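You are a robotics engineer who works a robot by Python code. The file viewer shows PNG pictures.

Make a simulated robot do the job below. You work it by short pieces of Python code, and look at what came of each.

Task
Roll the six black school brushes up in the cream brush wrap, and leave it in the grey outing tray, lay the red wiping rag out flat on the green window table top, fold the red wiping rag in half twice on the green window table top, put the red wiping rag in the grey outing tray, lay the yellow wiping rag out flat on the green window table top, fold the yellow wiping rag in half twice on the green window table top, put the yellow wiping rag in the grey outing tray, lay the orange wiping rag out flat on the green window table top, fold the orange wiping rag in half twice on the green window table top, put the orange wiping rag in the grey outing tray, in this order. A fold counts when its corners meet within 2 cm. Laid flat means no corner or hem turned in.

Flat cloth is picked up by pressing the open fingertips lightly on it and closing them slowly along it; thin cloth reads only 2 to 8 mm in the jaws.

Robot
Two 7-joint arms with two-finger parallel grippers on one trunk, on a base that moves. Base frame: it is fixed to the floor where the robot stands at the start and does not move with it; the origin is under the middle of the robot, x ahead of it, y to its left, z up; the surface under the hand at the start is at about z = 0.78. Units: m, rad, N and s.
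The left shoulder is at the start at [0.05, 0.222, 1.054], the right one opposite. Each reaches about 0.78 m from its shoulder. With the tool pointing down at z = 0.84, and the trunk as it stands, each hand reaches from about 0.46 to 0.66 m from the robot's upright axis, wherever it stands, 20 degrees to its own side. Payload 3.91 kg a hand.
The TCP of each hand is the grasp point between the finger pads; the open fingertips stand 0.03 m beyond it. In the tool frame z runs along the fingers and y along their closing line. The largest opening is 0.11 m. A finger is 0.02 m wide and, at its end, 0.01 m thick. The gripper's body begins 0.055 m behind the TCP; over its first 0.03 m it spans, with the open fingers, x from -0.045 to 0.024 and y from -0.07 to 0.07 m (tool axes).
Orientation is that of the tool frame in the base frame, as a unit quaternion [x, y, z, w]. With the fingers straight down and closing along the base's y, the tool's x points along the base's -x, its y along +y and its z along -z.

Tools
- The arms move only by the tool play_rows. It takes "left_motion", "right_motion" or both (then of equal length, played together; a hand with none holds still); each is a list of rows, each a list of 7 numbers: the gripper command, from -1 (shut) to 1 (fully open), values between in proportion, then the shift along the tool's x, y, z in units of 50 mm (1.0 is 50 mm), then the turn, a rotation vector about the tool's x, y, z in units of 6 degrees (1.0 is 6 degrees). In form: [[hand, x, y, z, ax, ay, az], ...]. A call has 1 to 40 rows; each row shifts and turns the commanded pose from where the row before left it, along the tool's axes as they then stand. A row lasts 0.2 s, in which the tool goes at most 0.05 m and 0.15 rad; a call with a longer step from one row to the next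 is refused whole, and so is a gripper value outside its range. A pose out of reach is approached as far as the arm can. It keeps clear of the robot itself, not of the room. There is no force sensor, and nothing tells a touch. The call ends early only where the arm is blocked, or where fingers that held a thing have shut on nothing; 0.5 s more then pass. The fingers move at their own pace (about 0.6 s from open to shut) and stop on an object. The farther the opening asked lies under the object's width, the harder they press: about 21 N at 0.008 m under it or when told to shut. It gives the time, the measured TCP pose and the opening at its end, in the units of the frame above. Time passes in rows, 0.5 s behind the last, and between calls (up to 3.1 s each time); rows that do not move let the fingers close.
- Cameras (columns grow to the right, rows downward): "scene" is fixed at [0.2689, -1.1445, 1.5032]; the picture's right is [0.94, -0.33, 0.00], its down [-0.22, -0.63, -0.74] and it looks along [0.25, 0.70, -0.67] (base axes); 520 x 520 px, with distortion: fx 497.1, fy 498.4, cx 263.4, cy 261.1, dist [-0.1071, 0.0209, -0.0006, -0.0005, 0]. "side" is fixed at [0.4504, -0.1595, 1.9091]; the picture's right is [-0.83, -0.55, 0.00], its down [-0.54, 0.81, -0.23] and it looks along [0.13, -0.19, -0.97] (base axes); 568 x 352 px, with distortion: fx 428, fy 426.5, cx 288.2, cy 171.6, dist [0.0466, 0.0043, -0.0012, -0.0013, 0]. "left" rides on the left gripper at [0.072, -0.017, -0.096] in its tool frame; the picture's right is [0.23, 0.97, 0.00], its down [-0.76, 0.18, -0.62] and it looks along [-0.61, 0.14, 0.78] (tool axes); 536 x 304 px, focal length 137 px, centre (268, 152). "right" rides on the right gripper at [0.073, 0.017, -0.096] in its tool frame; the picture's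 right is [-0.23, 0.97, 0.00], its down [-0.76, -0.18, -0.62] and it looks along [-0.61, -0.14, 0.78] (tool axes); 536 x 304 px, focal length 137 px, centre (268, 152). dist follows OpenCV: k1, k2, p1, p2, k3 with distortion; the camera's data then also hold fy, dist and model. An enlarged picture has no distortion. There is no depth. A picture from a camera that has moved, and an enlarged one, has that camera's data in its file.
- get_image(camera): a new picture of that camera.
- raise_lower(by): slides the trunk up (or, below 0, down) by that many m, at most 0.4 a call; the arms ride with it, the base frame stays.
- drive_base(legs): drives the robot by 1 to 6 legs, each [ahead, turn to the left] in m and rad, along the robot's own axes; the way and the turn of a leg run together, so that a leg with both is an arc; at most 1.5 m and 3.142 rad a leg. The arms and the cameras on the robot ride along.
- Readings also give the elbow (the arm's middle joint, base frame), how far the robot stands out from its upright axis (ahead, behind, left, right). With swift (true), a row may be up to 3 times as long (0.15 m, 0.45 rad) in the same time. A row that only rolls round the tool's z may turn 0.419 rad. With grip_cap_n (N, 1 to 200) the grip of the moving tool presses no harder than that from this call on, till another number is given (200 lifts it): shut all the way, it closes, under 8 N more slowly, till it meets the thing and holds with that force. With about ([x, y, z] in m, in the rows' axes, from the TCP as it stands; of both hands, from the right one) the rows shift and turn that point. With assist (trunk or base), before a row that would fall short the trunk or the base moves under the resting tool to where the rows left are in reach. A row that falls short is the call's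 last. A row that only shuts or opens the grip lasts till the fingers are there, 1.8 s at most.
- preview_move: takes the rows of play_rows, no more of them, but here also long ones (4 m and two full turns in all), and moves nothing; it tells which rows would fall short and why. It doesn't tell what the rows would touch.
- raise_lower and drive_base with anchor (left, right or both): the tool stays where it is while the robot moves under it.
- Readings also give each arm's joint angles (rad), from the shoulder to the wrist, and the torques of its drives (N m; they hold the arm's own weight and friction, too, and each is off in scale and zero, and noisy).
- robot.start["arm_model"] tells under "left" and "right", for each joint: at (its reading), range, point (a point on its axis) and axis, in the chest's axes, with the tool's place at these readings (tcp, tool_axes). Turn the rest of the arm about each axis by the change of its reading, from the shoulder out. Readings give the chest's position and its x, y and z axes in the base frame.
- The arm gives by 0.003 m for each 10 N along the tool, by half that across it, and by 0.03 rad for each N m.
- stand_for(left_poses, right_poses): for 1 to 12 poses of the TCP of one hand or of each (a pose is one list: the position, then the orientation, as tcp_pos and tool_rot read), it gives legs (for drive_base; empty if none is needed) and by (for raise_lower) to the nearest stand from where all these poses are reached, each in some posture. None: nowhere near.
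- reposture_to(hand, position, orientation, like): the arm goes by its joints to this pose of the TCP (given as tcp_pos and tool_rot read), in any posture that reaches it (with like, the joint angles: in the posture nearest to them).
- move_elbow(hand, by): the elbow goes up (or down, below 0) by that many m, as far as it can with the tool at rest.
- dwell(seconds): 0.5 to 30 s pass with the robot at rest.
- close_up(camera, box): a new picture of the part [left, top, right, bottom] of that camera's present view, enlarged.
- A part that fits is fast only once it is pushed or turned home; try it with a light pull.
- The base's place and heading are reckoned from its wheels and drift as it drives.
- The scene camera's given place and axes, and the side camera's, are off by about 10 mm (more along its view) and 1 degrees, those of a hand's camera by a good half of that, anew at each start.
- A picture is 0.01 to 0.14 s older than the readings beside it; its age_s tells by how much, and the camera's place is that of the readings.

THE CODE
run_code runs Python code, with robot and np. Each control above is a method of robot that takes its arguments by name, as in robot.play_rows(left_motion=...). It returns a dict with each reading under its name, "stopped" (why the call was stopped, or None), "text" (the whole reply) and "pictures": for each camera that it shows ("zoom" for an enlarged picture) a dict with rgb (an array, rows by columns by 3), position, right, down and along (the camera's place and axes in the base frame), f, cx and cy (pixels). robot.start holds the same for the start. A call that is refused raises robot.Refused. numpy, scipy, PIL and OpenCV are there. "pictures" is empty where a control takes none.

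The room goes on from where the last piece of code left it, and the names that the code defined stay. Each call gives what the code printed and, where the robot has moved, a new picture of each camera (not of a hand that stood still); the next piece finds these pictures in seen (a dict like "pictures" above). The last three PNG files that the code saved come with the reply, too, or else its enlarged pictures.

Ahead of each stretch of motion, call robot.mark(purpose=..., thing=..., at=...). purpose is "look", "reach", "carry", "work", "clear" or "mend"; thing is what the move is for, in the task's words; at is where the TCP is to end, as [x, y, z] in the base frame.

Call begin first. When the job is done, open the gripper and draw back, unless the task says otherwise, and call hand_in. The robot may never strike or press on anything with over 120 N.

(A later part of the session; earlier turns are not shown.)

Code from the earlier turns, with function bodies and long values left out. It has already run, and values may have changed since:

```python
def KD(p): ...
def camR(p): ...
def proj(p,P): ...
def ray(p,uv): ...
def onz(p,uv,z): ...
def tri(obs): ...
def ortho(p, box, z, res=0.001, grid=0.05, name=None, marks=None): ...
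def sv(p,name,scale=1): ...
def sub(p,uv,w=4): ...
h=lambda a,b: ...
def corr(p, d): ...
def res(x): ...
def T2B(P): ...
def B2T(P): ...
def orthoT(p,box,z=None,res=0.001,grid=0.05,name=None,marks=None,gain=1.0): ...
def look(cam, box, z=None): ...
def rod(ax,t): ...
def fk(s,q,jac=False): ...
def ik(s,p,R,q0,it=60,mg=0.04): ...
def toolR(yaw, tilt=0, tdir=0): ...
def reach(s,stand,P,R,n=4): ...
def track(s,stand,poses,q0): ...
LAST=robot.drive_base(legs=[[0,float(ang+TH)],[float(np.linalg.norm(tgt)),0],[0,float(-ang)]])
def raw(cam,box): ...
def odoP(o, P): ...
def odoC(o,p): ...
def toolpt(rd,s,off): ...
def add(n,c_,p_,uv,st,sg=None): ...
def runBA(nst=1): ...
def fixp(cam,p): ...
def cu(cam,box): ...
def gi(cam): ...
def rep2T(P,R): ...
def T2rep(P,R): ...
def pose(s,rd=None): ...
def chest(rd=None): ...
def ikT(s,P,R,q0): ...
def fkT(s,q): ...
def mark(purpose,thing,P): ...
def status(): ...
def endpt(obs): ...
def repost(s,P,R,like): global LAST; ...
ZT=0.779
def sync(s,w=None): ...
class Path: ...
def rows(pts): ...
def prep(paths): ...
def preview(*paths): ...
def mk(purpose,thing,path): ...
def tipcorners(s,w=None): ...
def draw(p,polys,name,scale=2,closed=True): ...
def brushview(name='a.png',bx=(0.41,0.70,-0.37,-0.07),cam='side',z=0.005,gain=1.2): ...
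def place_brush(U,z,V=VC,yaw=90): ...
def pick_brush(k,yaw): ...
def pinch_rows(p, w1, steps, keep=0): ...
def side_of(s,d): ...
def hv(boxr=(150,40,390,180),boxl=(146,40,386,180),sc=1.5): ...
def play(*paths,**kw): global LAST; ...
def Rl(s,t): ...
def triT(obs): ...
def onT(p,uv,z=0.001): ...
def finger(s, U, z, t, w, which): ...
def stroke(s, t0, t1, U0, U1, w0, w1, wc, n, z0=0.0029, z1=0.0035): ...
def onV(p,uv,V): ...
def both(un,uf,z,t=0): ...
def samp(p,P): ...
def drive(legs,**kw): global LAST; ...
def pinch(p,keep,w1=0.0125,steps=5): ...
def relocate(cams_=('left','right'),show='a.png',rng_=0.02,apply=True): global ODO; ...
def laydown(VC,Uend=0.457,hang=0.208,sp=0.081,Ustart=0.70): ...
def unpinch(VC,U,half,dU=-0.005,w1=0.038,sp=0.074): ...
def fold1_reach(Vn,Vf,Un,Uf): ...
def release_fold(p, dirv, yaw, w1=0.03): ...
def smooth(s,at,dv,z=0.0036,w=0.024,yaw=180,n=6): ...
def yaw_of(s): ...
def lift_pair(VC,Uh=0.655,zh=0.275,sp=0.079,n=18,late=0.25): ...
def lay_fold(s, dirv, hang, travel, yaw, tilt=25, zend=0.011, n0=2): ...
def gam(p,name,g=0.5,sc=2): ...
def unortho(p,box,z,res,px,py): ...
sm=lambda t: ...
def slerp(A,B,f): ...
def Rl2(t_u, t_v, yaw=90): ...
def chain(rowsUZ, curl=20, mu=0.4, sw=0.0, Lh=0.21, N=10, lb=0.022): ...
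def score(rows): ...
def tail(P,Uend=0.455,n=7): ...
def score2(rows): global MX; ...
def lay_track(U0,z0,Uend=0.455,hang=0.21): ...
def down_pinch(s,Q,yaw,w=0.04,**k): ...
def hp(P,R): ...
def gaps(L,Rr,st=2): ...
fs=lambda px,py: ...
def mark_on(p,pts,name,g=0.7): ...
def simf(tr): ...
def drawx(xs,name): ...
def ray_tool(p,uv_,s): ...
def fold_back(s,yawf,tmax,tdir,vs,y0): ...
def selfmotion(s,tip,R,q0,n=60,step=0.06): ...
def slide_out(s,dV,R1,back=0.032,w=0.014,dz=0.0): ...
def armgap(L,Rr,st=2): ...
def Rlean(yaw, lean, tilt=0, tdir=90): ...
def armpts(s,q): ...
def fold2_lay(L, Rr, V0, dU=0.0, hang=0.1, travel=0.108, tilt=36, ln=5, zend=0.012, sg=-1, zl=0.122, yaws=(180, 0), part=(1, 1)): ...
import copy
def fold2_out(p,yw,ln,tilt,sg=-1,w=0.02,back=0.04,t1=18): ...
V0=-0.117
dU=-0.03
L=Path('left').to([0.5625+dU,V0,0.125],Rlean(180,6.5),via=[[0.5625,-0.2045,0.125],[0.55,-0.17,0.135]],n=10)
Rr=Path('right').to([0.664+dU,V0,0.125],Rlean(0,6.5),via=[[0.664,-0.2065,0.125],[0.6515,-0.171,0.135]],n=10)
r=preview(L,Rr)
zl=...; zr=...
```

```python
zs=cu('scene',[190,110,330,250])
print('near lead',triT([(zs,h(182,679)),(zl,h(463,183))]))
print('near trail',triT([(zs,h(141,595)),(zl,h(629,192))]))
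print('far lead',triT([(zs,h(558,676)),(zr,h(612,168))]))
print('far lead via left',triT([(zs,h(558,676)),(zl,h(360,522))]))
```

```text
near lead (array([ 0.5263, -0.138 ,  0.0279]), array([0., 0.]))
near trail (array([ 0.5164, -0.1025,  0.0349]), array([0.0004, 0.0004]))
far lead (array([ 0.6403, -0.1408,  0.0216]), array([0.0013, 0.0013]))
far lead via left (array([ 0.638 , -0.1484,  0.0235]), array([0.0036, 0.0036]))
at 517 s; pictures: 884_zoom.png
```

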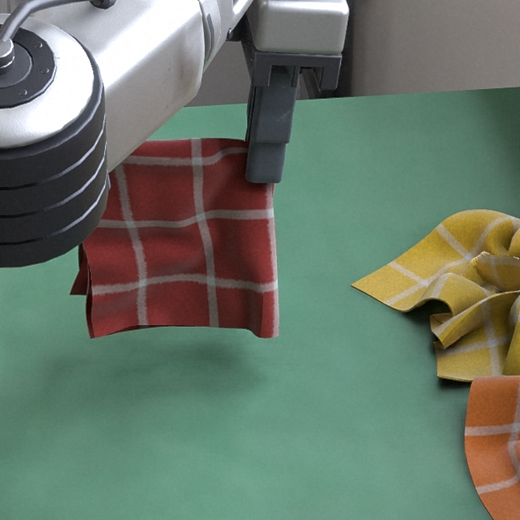

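```python
TR2=[(0.002,0.124,7),(0.007,0.120,14),(0.016,0.113,21),(0.032,0.104,26),(0.053,0.094,29),(0.074,0.080,30),(0.093,0.063,31),(0.108,0.046,31),(0.120,0.031,31),(0.128,0.020,31),(0.133,0.014,31),(0.136,0.012,31)]
def lay2(sg=-1,yaws=(180,0),ln0=6.5,ln1=8.5,dz=0.0,tr=None):
    ps=[]
    for s,yw in zip(('left','right'),yaws):
        p=Path(s); P0=p.end[0]
        for a,z_,t_ in (tr or TR2): p.add([P0[0],P0[1]+sg*a,z_+dz*(z_-0.012)/0.1],Rlean(yw,ln0+(ln1-ln0)*t_/31,t_,-90*sg),0)
        ps.append(p)
    return ps
L,Rr=lay2()
L2,R2=copy.deepcopy(L),copy.deepcopy(Rr); fold2_out(L2,180,8.5,31); fold2_out(R2,0,8.5,31)
armgap(L2,R2,2); r=preview(L2,R2)
if 'every row' in r['text']:
    mk('work','red wiping rag',Rr); play(L,Rr)
    gam(cu('scene',[190,150,330,290]),'a.png',0.8,2); zl=cu('left',[220,70,380,190]); gam(zl,'b.png',0.6,2); zr=cu('right',[160,70,320,190]); gam(zr,'c.png',0.6,2)
```

```text
(0, 25, (0.21)) (2, 28, (0.2)) (4, 30, (0.18)) (6, 31, (0.15)) (8, 31, (0.11)) (10, 27, (0.19)) (12, 25, (0.19)) (14, 26, (0.19)) (16, 28, (0.19)) (18, 31, (0.19)) (20, 31, (0.09))
[ 1.62 -0.25 -1.81  1.37  1.53 -1.66  1.58] [ 1.22  0.51 -1.21  1.42 -1.58  1.56  0.84]
20 rows: every row is in reach
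left tip [ 0.5338 -0.2534  0.0131] err mm [ 1.3 -0.4  1.1] rot err [ 0.2 -0.   0.2] w 0.0093 q [ 1.7  -0.34 -1.96  1.29  1.66 -1.73  1.53] tq [10.88, 1.3, 4.57, -0.63]
right tip [ 0.6342 -0.2539  0.0122] err mm [ 0.2 -0.9  0.2] rot err [-0.4 -0.1  0.1] w 0.0047 q [ 1.13  0.51 -1.13  1.41 -1.5   1.43  0.75] tq [13.97, 1.21, 6.19, 2.56]
at 520 s; pictures: scene, right, left, side, a.png, b.png, c.png
```

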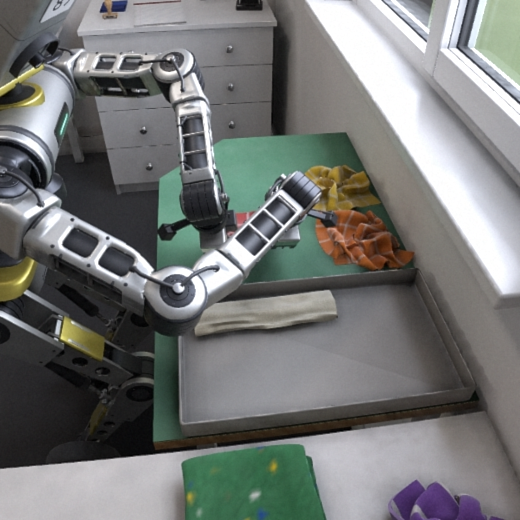

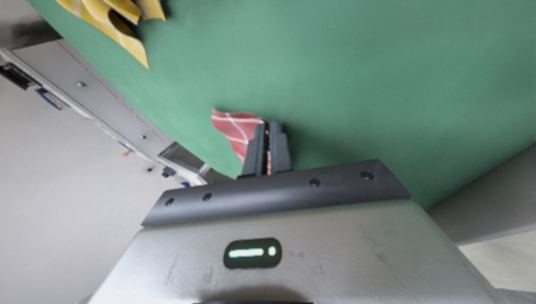

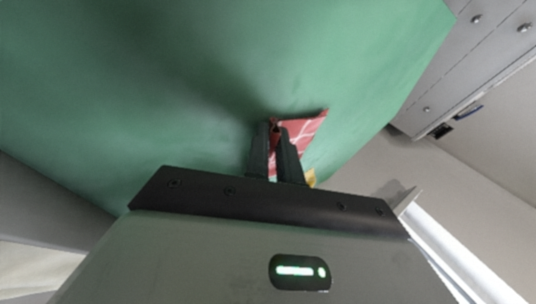

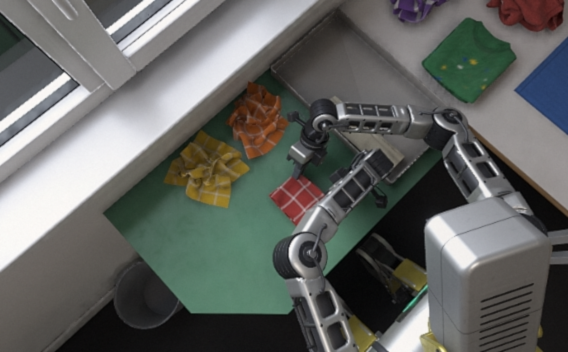

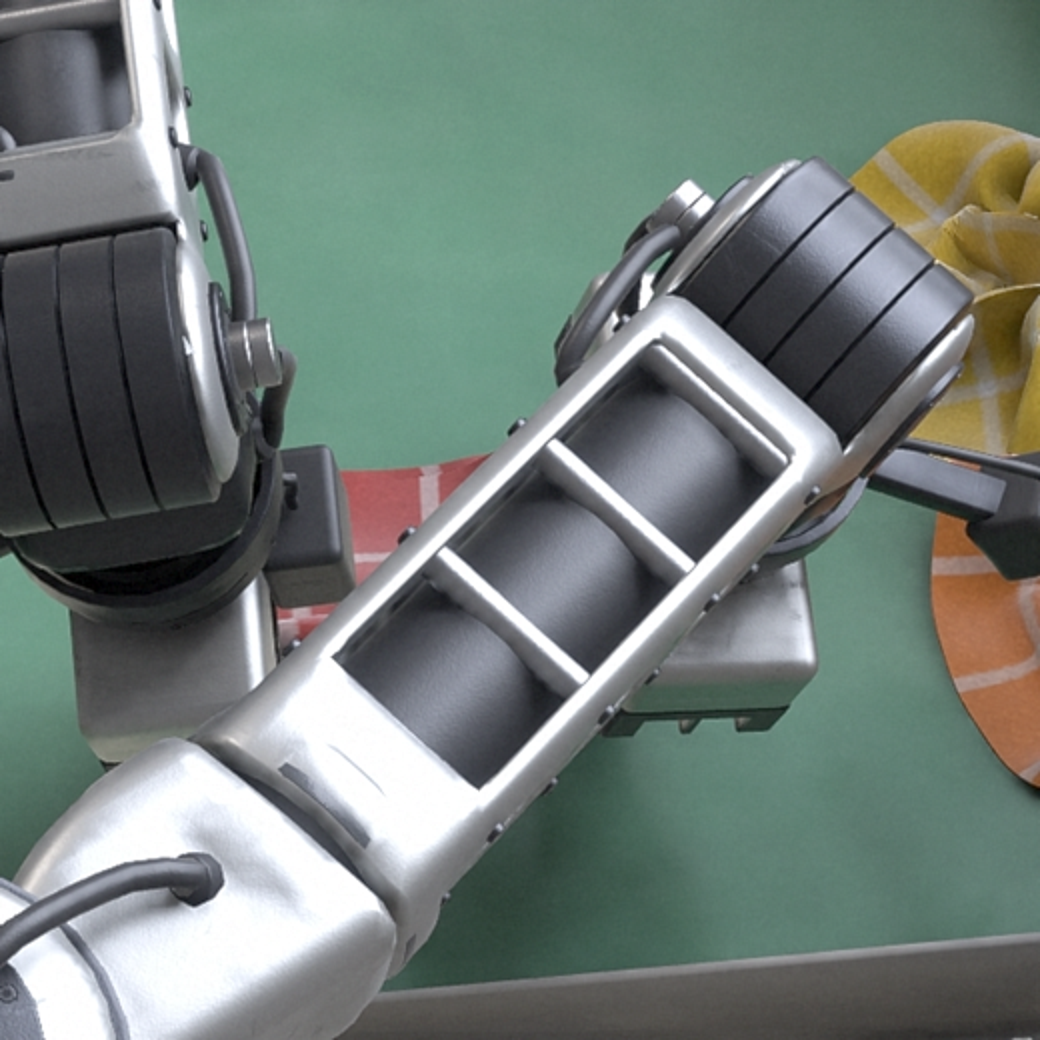

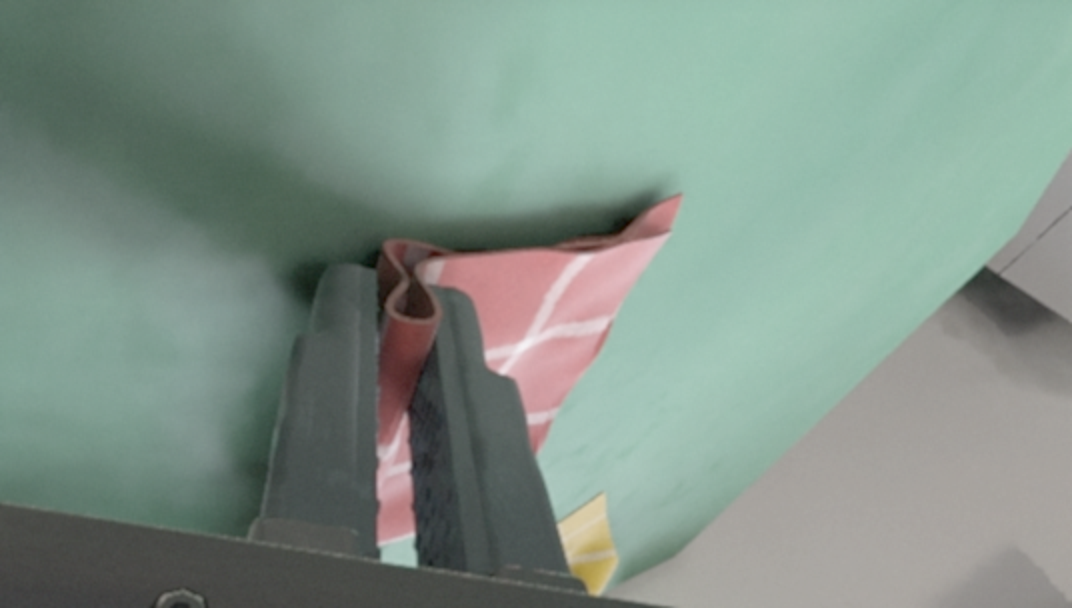

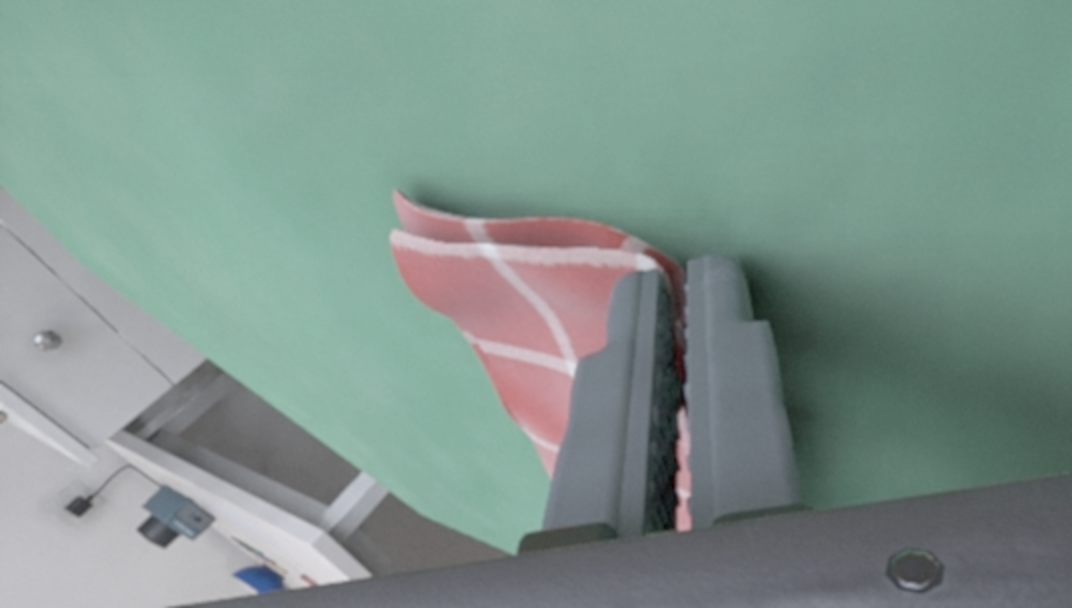

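```python
zl=cu('left',[265,100,340,140]); gam(zl,'a.png',0.55,2)
box2=(0.48,0.68,-0.30,-0.10)
zd=look('side',box2); orthoT(zd,box2,z=ZT+0.008,res=0.00025,grid=0.02,name='b.png')
```

```text
at 520 s; pictures: a.png, b.png
```

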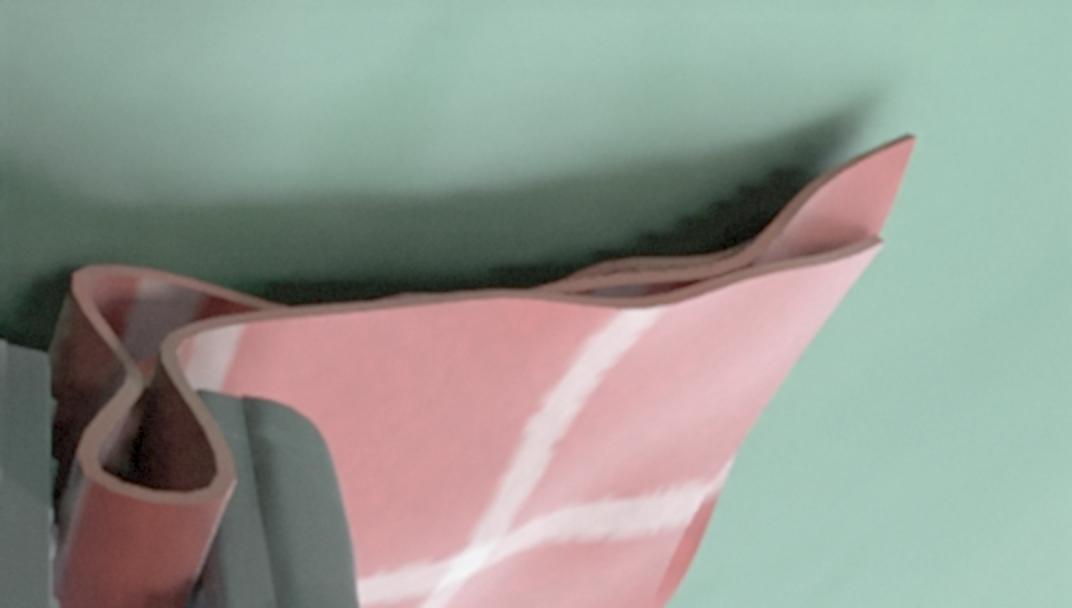

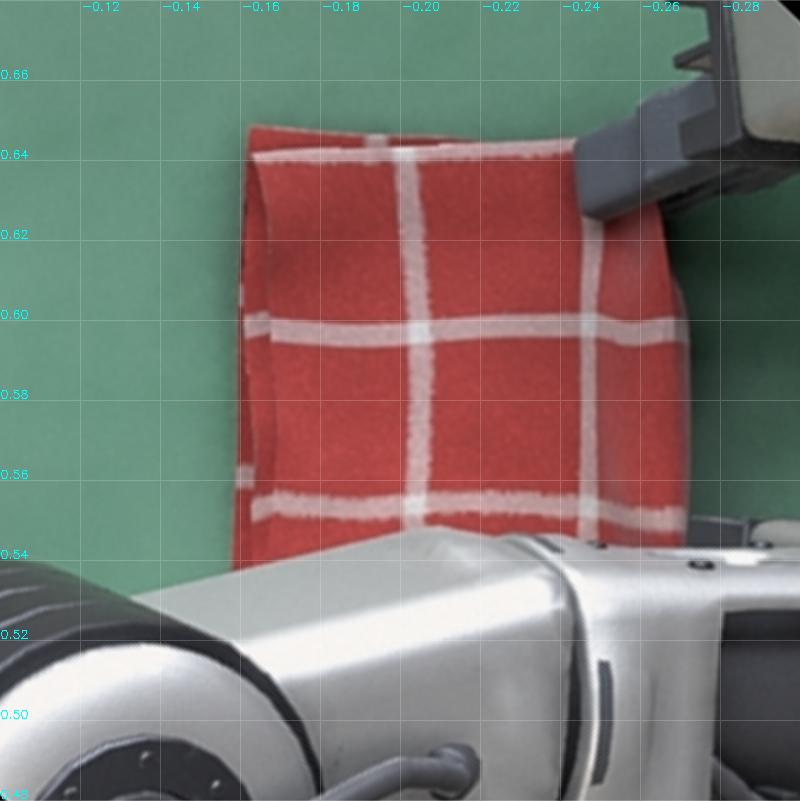

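```python
def fold2_out(p,yw,ln,tilt,sg=-1,w=0.048,back=0.042,t1=20,w0=0.007):
    P,R,_=p.end; y=R[:,1]*np.sign(R[2,1]); td=-90*sg
    for wk in(0.018,0.033,w): p.add(P+y*(wk-w0)/2,R,wk)
    p.wait(1)
    p.to(R=Rlean(yw,ln,t1,td),d=[0,sg*back,0.016],n=5,ease=False); return p
L=fold2_out(Path('left'),180,8.5,31,w0=0.009); Rr=fold2_out(Path('right'),0,8.5,31,w0=0.005)
L.to([0.47,-0.13,0.10],toolR(165,8,0),0.04,via=[L.end[0]+[-0.015,-0.005,0.07]],n=9)
Rr.to([0.665,-0.31,0.10],toolR(355,8,90),0.04,via=[Rr.end[0]+[0.005,-0.01,0.04]],n=6)
armgap(L,Rr,2); r=preview(L,Rr)
if 'every row' in r['text']:
    mk('clear','red wiping rag',Rr); play(L,Rr)
    gam(cu('scene',[190,150,330,290]),'a.png',0.8,2); zd=look('side',box2); orthoT(zd,box2,z=ZT+0.008,res=0.00025,grid=0.02,name='b.png')
    gam(gi('left'),'c.png',0.6,2)
```

```text
(0, 25, (0.19)) (2, 27, (0.19)) (4, 28, (0.19)) (6, 31, (0.2)) (8, 31, (0.11)) (10, 33, (0.14)) (12, 55, (0.17)) (14, 102, (0.18)) (16, 148, (0.19)) (18, 174, (0.19))
[ 1.85  0.55 -1.66  2.27  1.65 -1.48  1.44] [ 1.44  0.49 -1.22  1.42 -1.64  1.72  1.01]
18 rows: every row is in reach
left tip [ 0.4707 -0.1305  0.1006] err mm [ 0.7 -0.5  0.6] rot err [-0.2  0.2  0.1] w 0.0418 q [ 1.82  0.55 -1.64  2.27  1.64 -1.5   1.44] tq [9.51, -0.57, 4.6, -0.31]
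right tip [ 0.6653 -0.3105  0.1005] err mm [ 0.3 -0.5  0.5] rot err [-0.2  0.2  0.4] w 0.0412 q [ 1.44  0.48 -1.23  1.41 -1.64  1.73  1.  ] tq [14.5, 0.36, 6.07, 1.55]
at 524 s; pictures: scene, right, left, side, a.png, b.png, c.png
```

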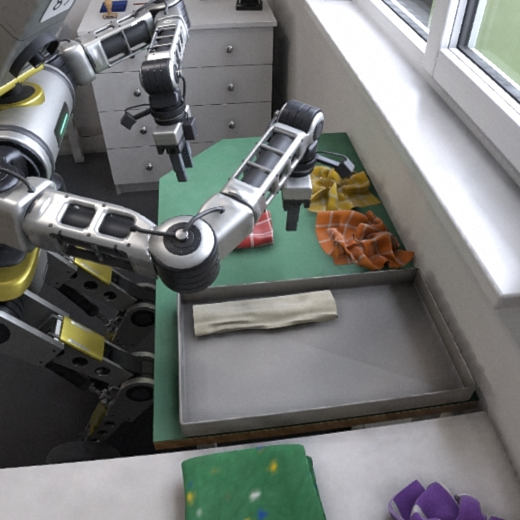

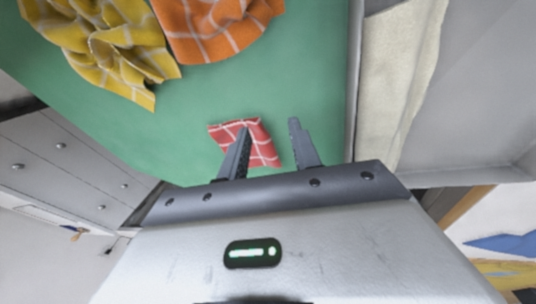

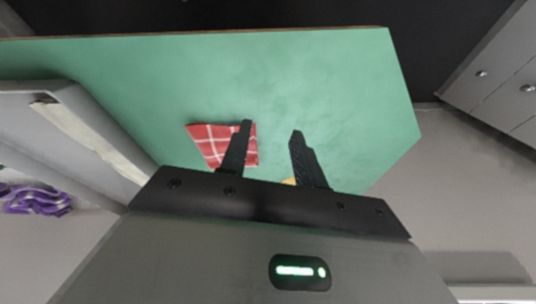

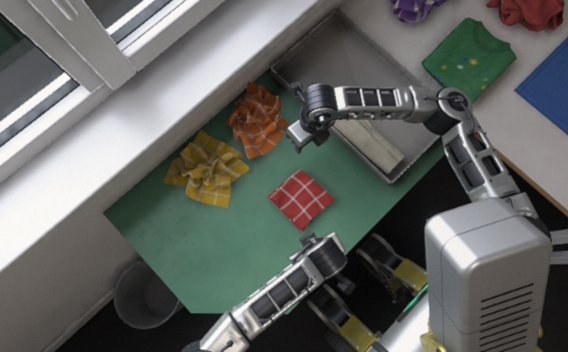

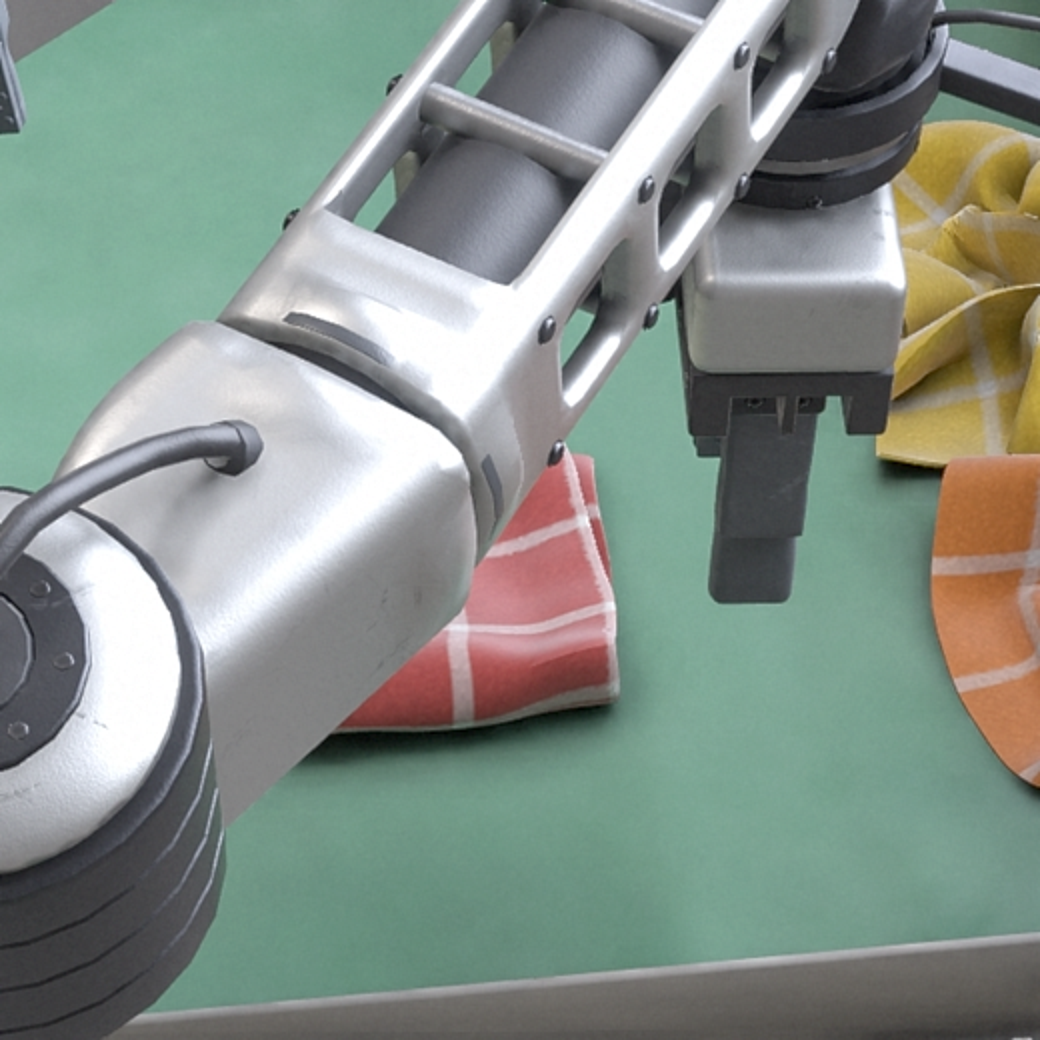

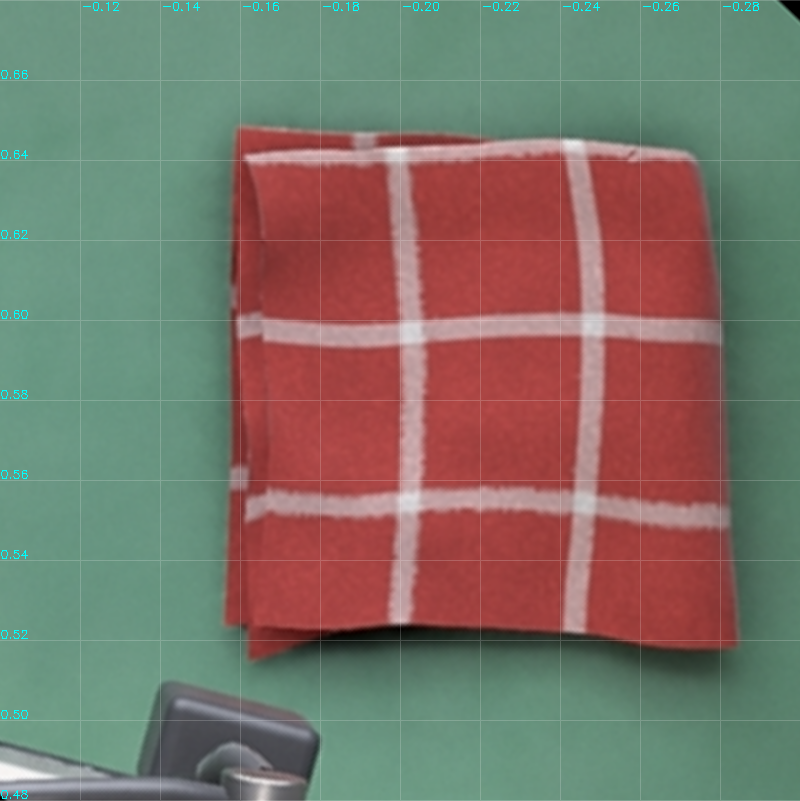

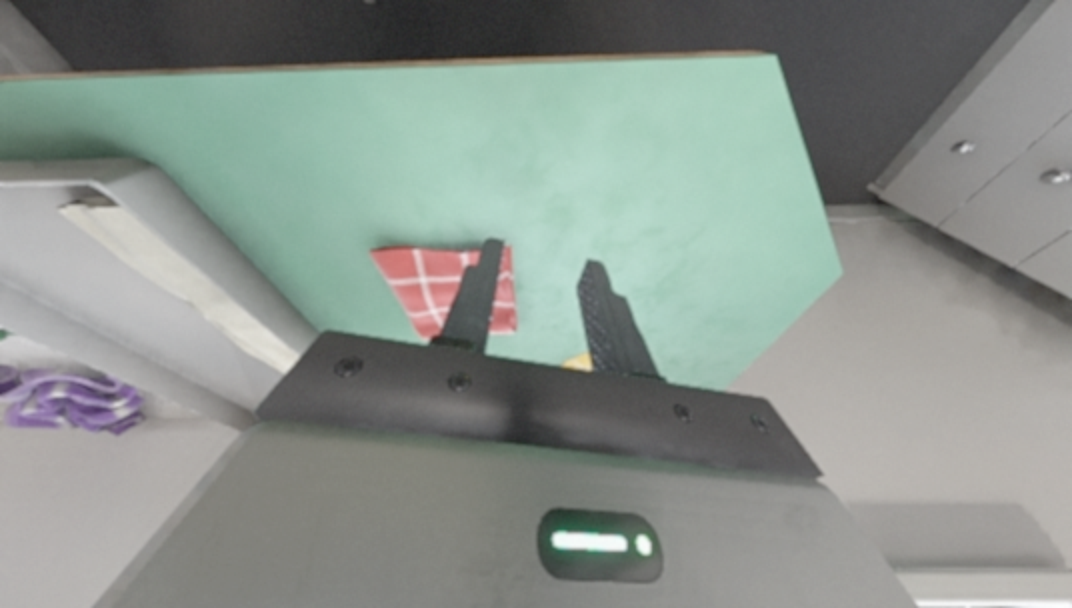

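```python
zl=cu('left',[180,108,265,150]); gam(zl,'a.png',0.6,2)
zl2=cu('left',[228,112,268,140]); gam(zl2,'b.png',0.6,2)
box3=(0.50,0.56,-0.21,-0.14); zd2=look('side',box3); orthoT(zd2,box3,z=ZT+0.007,res=0.0001,grid=0.01,name='c.png',gain=1.3)
```

```text
at 524 s; pictures: a.png, b.png, c.png
```

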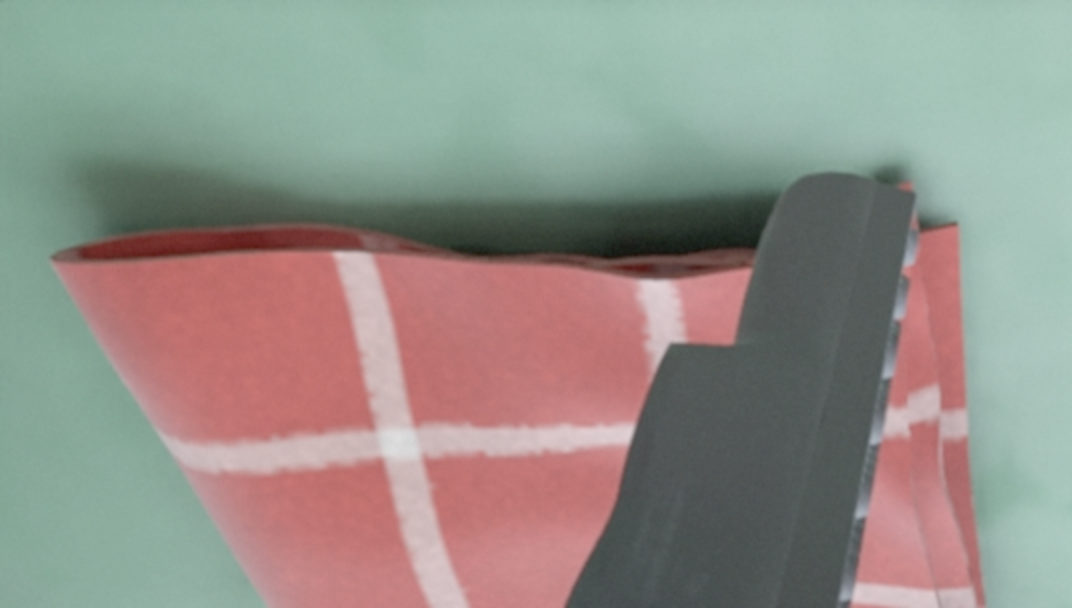

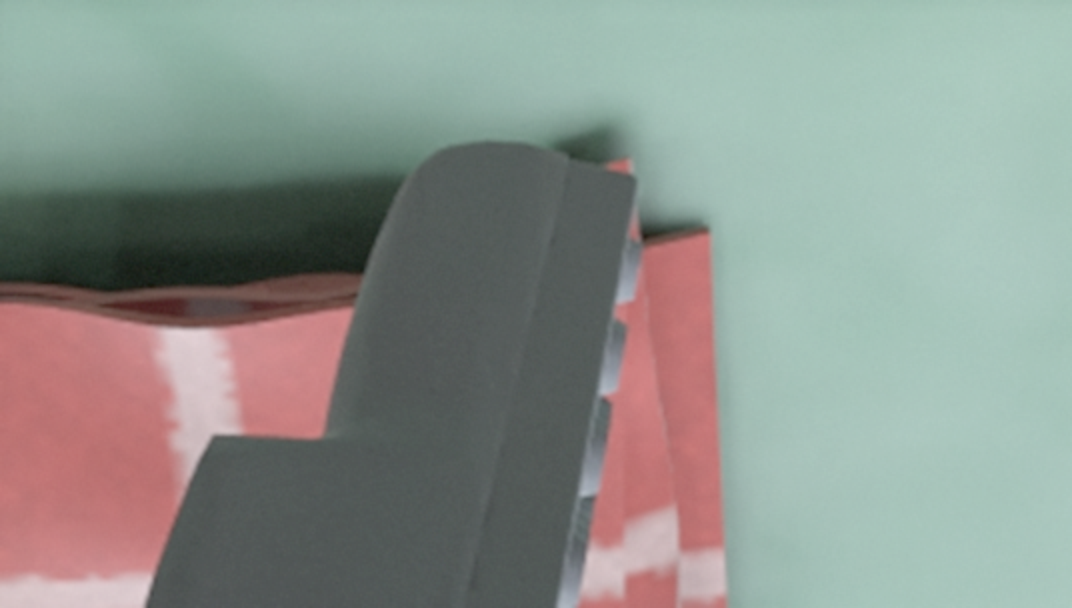

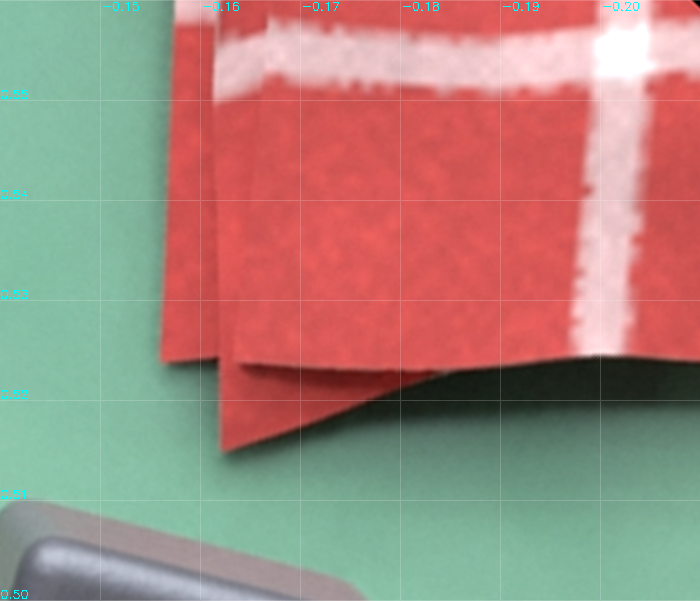

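```python
boxT=(0.42,0.93,-0.72,-0.38)
zt=look('scene',boxT); orthoT(zt,boxT,z=ZT+0.003,res=0.0005,grid=0.05,name='a.png')
QP=np.array([0.541,-0.193,0.0]); 
def transfer_paths(yaw,QP,QT,dirv,w=0.044,tl0=20,tl1=8,drag=0.085,zc=0.165):
    p=Path('right')
    if yaw==180:
        P0=p.end[0]; n=24; y0=yaw_of('right')-360
        for k in range(1,n+1):
            t=k/n; e=0.5*t+0.5*sm(t); p.add(P0+(QP+[0,0,0.03]-P0)*e+[0,0,0.02*np.sin(np.pi*t)],toolR(y0+(180-y0)*e,8*(1-e),90),w)
    else: p.to(QP+[0,0,0.03],toolR(yaw),w,n=7)
    p.to(QP,n=3)
    d=np.array([*dirv,0.]); S=QT+d*drag+[0,0,0.125]
    p.to(S+[0,0,0.03],toolR(yaw,tl0,0),via=[QP+[0.03,-0.03,0.2],S+[-0.1,0.1,0.08]],n=16)
    p.to(QT,toolR(yaw,tl1,0),via=[S+[0,0,-0.01],QT+[0,0,0.03]],n=10)
    return p
QT=np.array([0.755,-0.555,0.003])
for yaw in(180,0):
    p=transfer_paths(yaw,QP,QT,(0.76,-0.65)); q=np.array(LAST['right_joint angles'])
    for i,(P,R,w) in enumerate(p.pts):
        q,ok=ikT('right',P-0.03*R[:,2]+[0,0,ZT],R,q)
        if i%8==0 or i==len(p.pts)-1: print(i,ok,q.round(2))
    preview(p)
```

```text
0 True [ 1.44  0.49 -1.23  1.42 -1.64  1.72  1.01]
8 True [ 1.45  0.44 -1.27  1.56 -1.64  1.73  0.23]
16 True [ 1.44  0.35 -1.36  1.69 -1.67  1.71 -0.85]
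24 True [ 1.41  0.24 -1.47  1.73 -1.72  1.65 -1.66]
32 True [ 1.57  0.44 -1.35  1.78 -1.63  1.76 -1.81]
40 True [ 1.66  0.73 -1.3   1.01 -1.77  1.61 -2.88]
48 False [ 1.63  0.72 -1.63  0.88 -1.57  1.34 -2.96]
53 True [ 1.51  0.72 -1.67  0.97 -1.56  1.3  -2.88]
53 rows: right hand would fall short: row 21, 22, 23 (row 21: joint 7 at its end (1 is at the shoulder); short by 0.018 m and 0.017 rad; another posture of the arm reaches the last pose; with assist the robot looks for a place from which the rows are in reach)
0 True [ 1.44  0.49 -1.23  1.42 -1.64  1.72  1.01]
8 True [ 1.33  0.23 -1.41  1.73 -1.79  1.71  1.47]
16 True [ 1.54  0.5  -1.24  1.76 -1.67  1.84  1.22]
24 True [ 1.63  0.68 -1.22  0.84 -1.85  1.58  0.14]
32 True [ 1.43  0.71 -1.24  0.9  -1.85  1.47  0.17]
36 True [ 1.32  0.71 -1.26  0.97 -1.84  1.45  0.24]
36 rows: every row is in reach
at 524 s; pictures: scene, side, a.png
```

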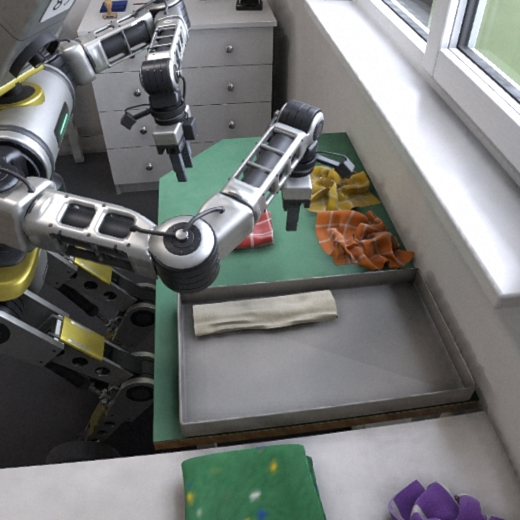

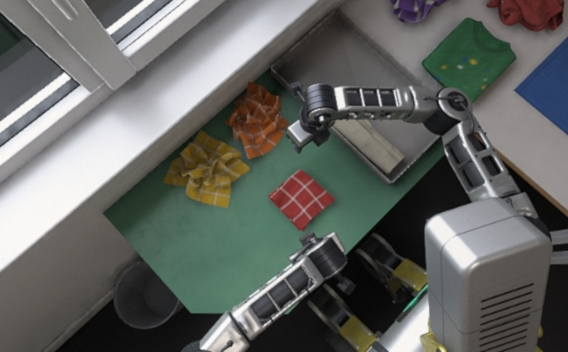

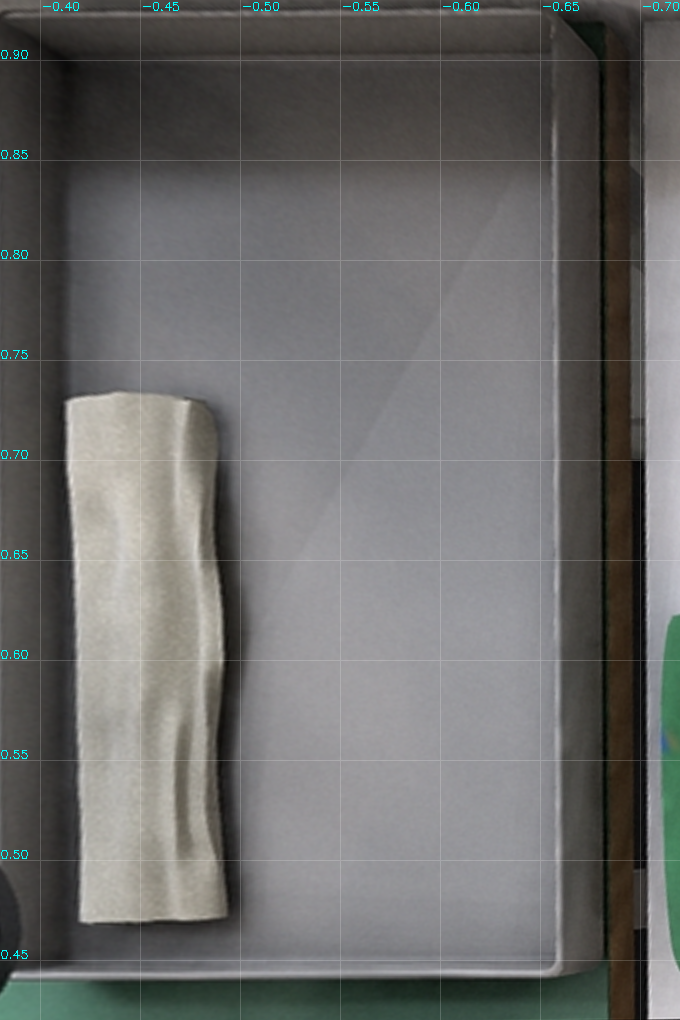

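```python
boxY=(0.66,0.93,-0.24,0.07)
zy=look('side',boxY); orthoT(zy,boxY,z=ZT+0.006,res=0.0003,grid=0.02,name='a.png',gain=1.3)
zy2=look('scene',boxY); gam(zy2,'b.png',0.8,2)
gam(cu('right',[0,0,200,120]),'c.png',0.7,2)
```

```text
at 524 s; pictures: a.png, b.png, c.png
```

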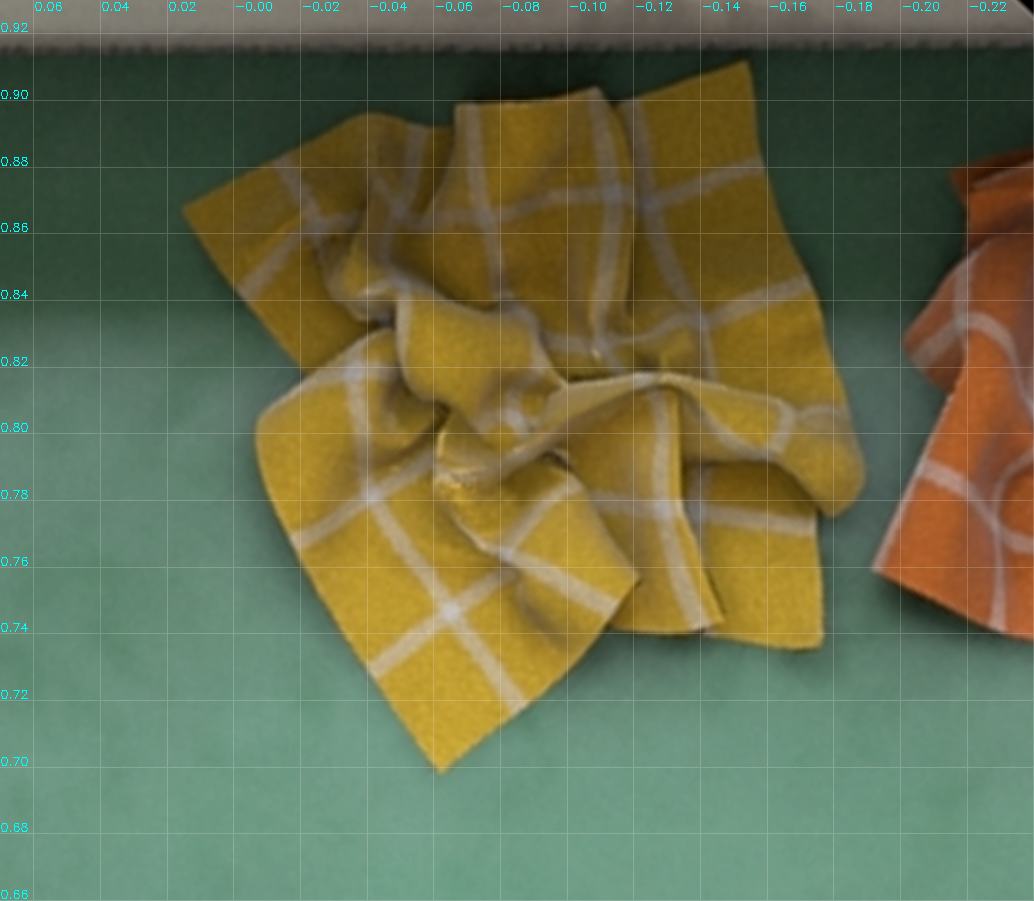

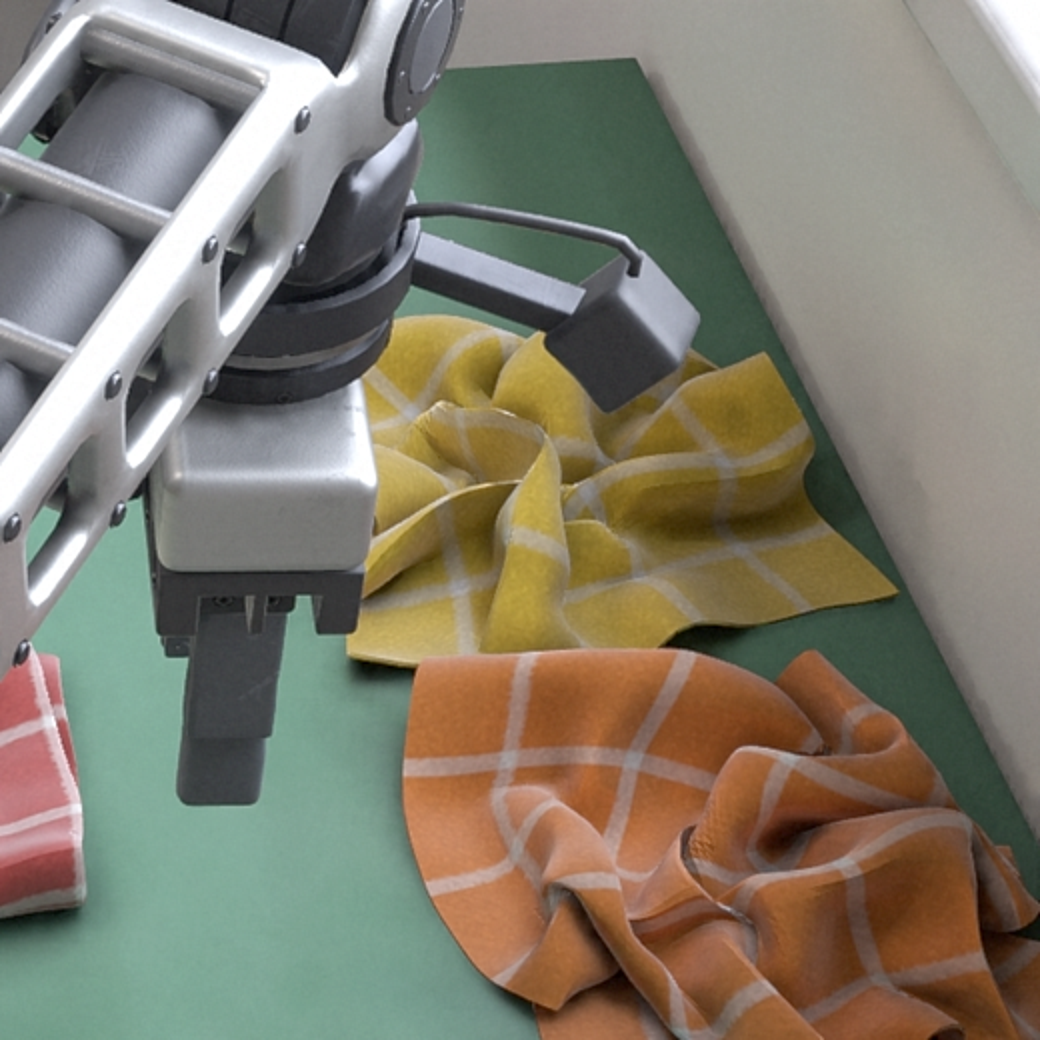

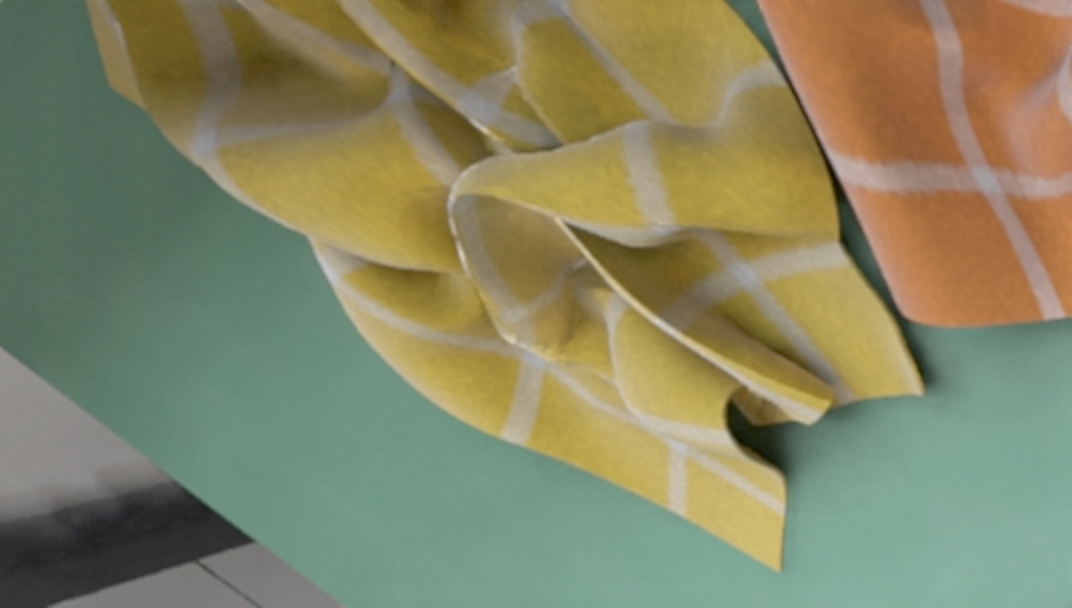

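```python
QP=np.array([0.542,-0.194,0.0015])
L=Path('left').to([0.62,0.025,0.11],toolR(200),0.04,via=[[0.50,0.0,0.12]],n=8)
Rr=Path('right').wait(2).to(QP+[0,0,0.014],toolR(0),0.046,via=[[0.58,-0.25,0.10],QP+[0,0,0.06]],n=9).to(QP,n=3).wait(1)
pinch(Rr,0,w1=0.0135,steps=6).wait(1)
armgap(L,Rr,2); r=preview(L,Rr)
if 'every row' in r['text']:
    mk('reach','red wiping rag',Rr); play(L,Rr)
    gam(cu('scene',[190,170,310,290]),'a.png',0.8,2); gam(cu('right',[170,20,370,170]),'b.png',0.6,2)
    zl=look('left',(0.49,0.68,-0.30,-0.13)); gam(zl,'c.png',0.6,2)
```

```text
(0, 174, (0.19)) (2, 182, (0.19)) (4, 159, (0.2)) (6, 141, (0.2)) (8, 119, (0.19)) (10, 106, (0.19)) (12, 110, (0.19)) (14, 115, (0.19)) (16, 115, (0.19)) (18, 115, (0.19)) (20, 115, (0.19)) (22, 115, (0.19)) (24, 115, (0.19))
[ 1.79  0.83 -1.69  1.67  1.72 -1.6   1.18] [ 1.3   0.24 -1.44  1.72 -1.82  1.67  1.45]
24 rows: every row is in reach
left tip [0.6195 0.0258 0.111 ] err mm [-0.5  0.8  1. ] rot err [-0.   0.1  0.3] w 0.0418 q [ 1.8   0.83 -1.7   1.67  1.73 -1.59  1.18] tq [11.62, -0.58, 5.46, -1.02]
right tip [ 0.5423 -0.1946  0.0063] err mm [ 0.3 -0.6  4.8] rot err [0. 0. 0.] w 0.0105 q [ 1.31  0.24 -1.44  1.72 -1.82  1.67  1.45] tq [9.88, -0.05, 3.23, 0.99]
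at 531 s; pictures: scene, right, left, side, a.png, b.png, c.png
```

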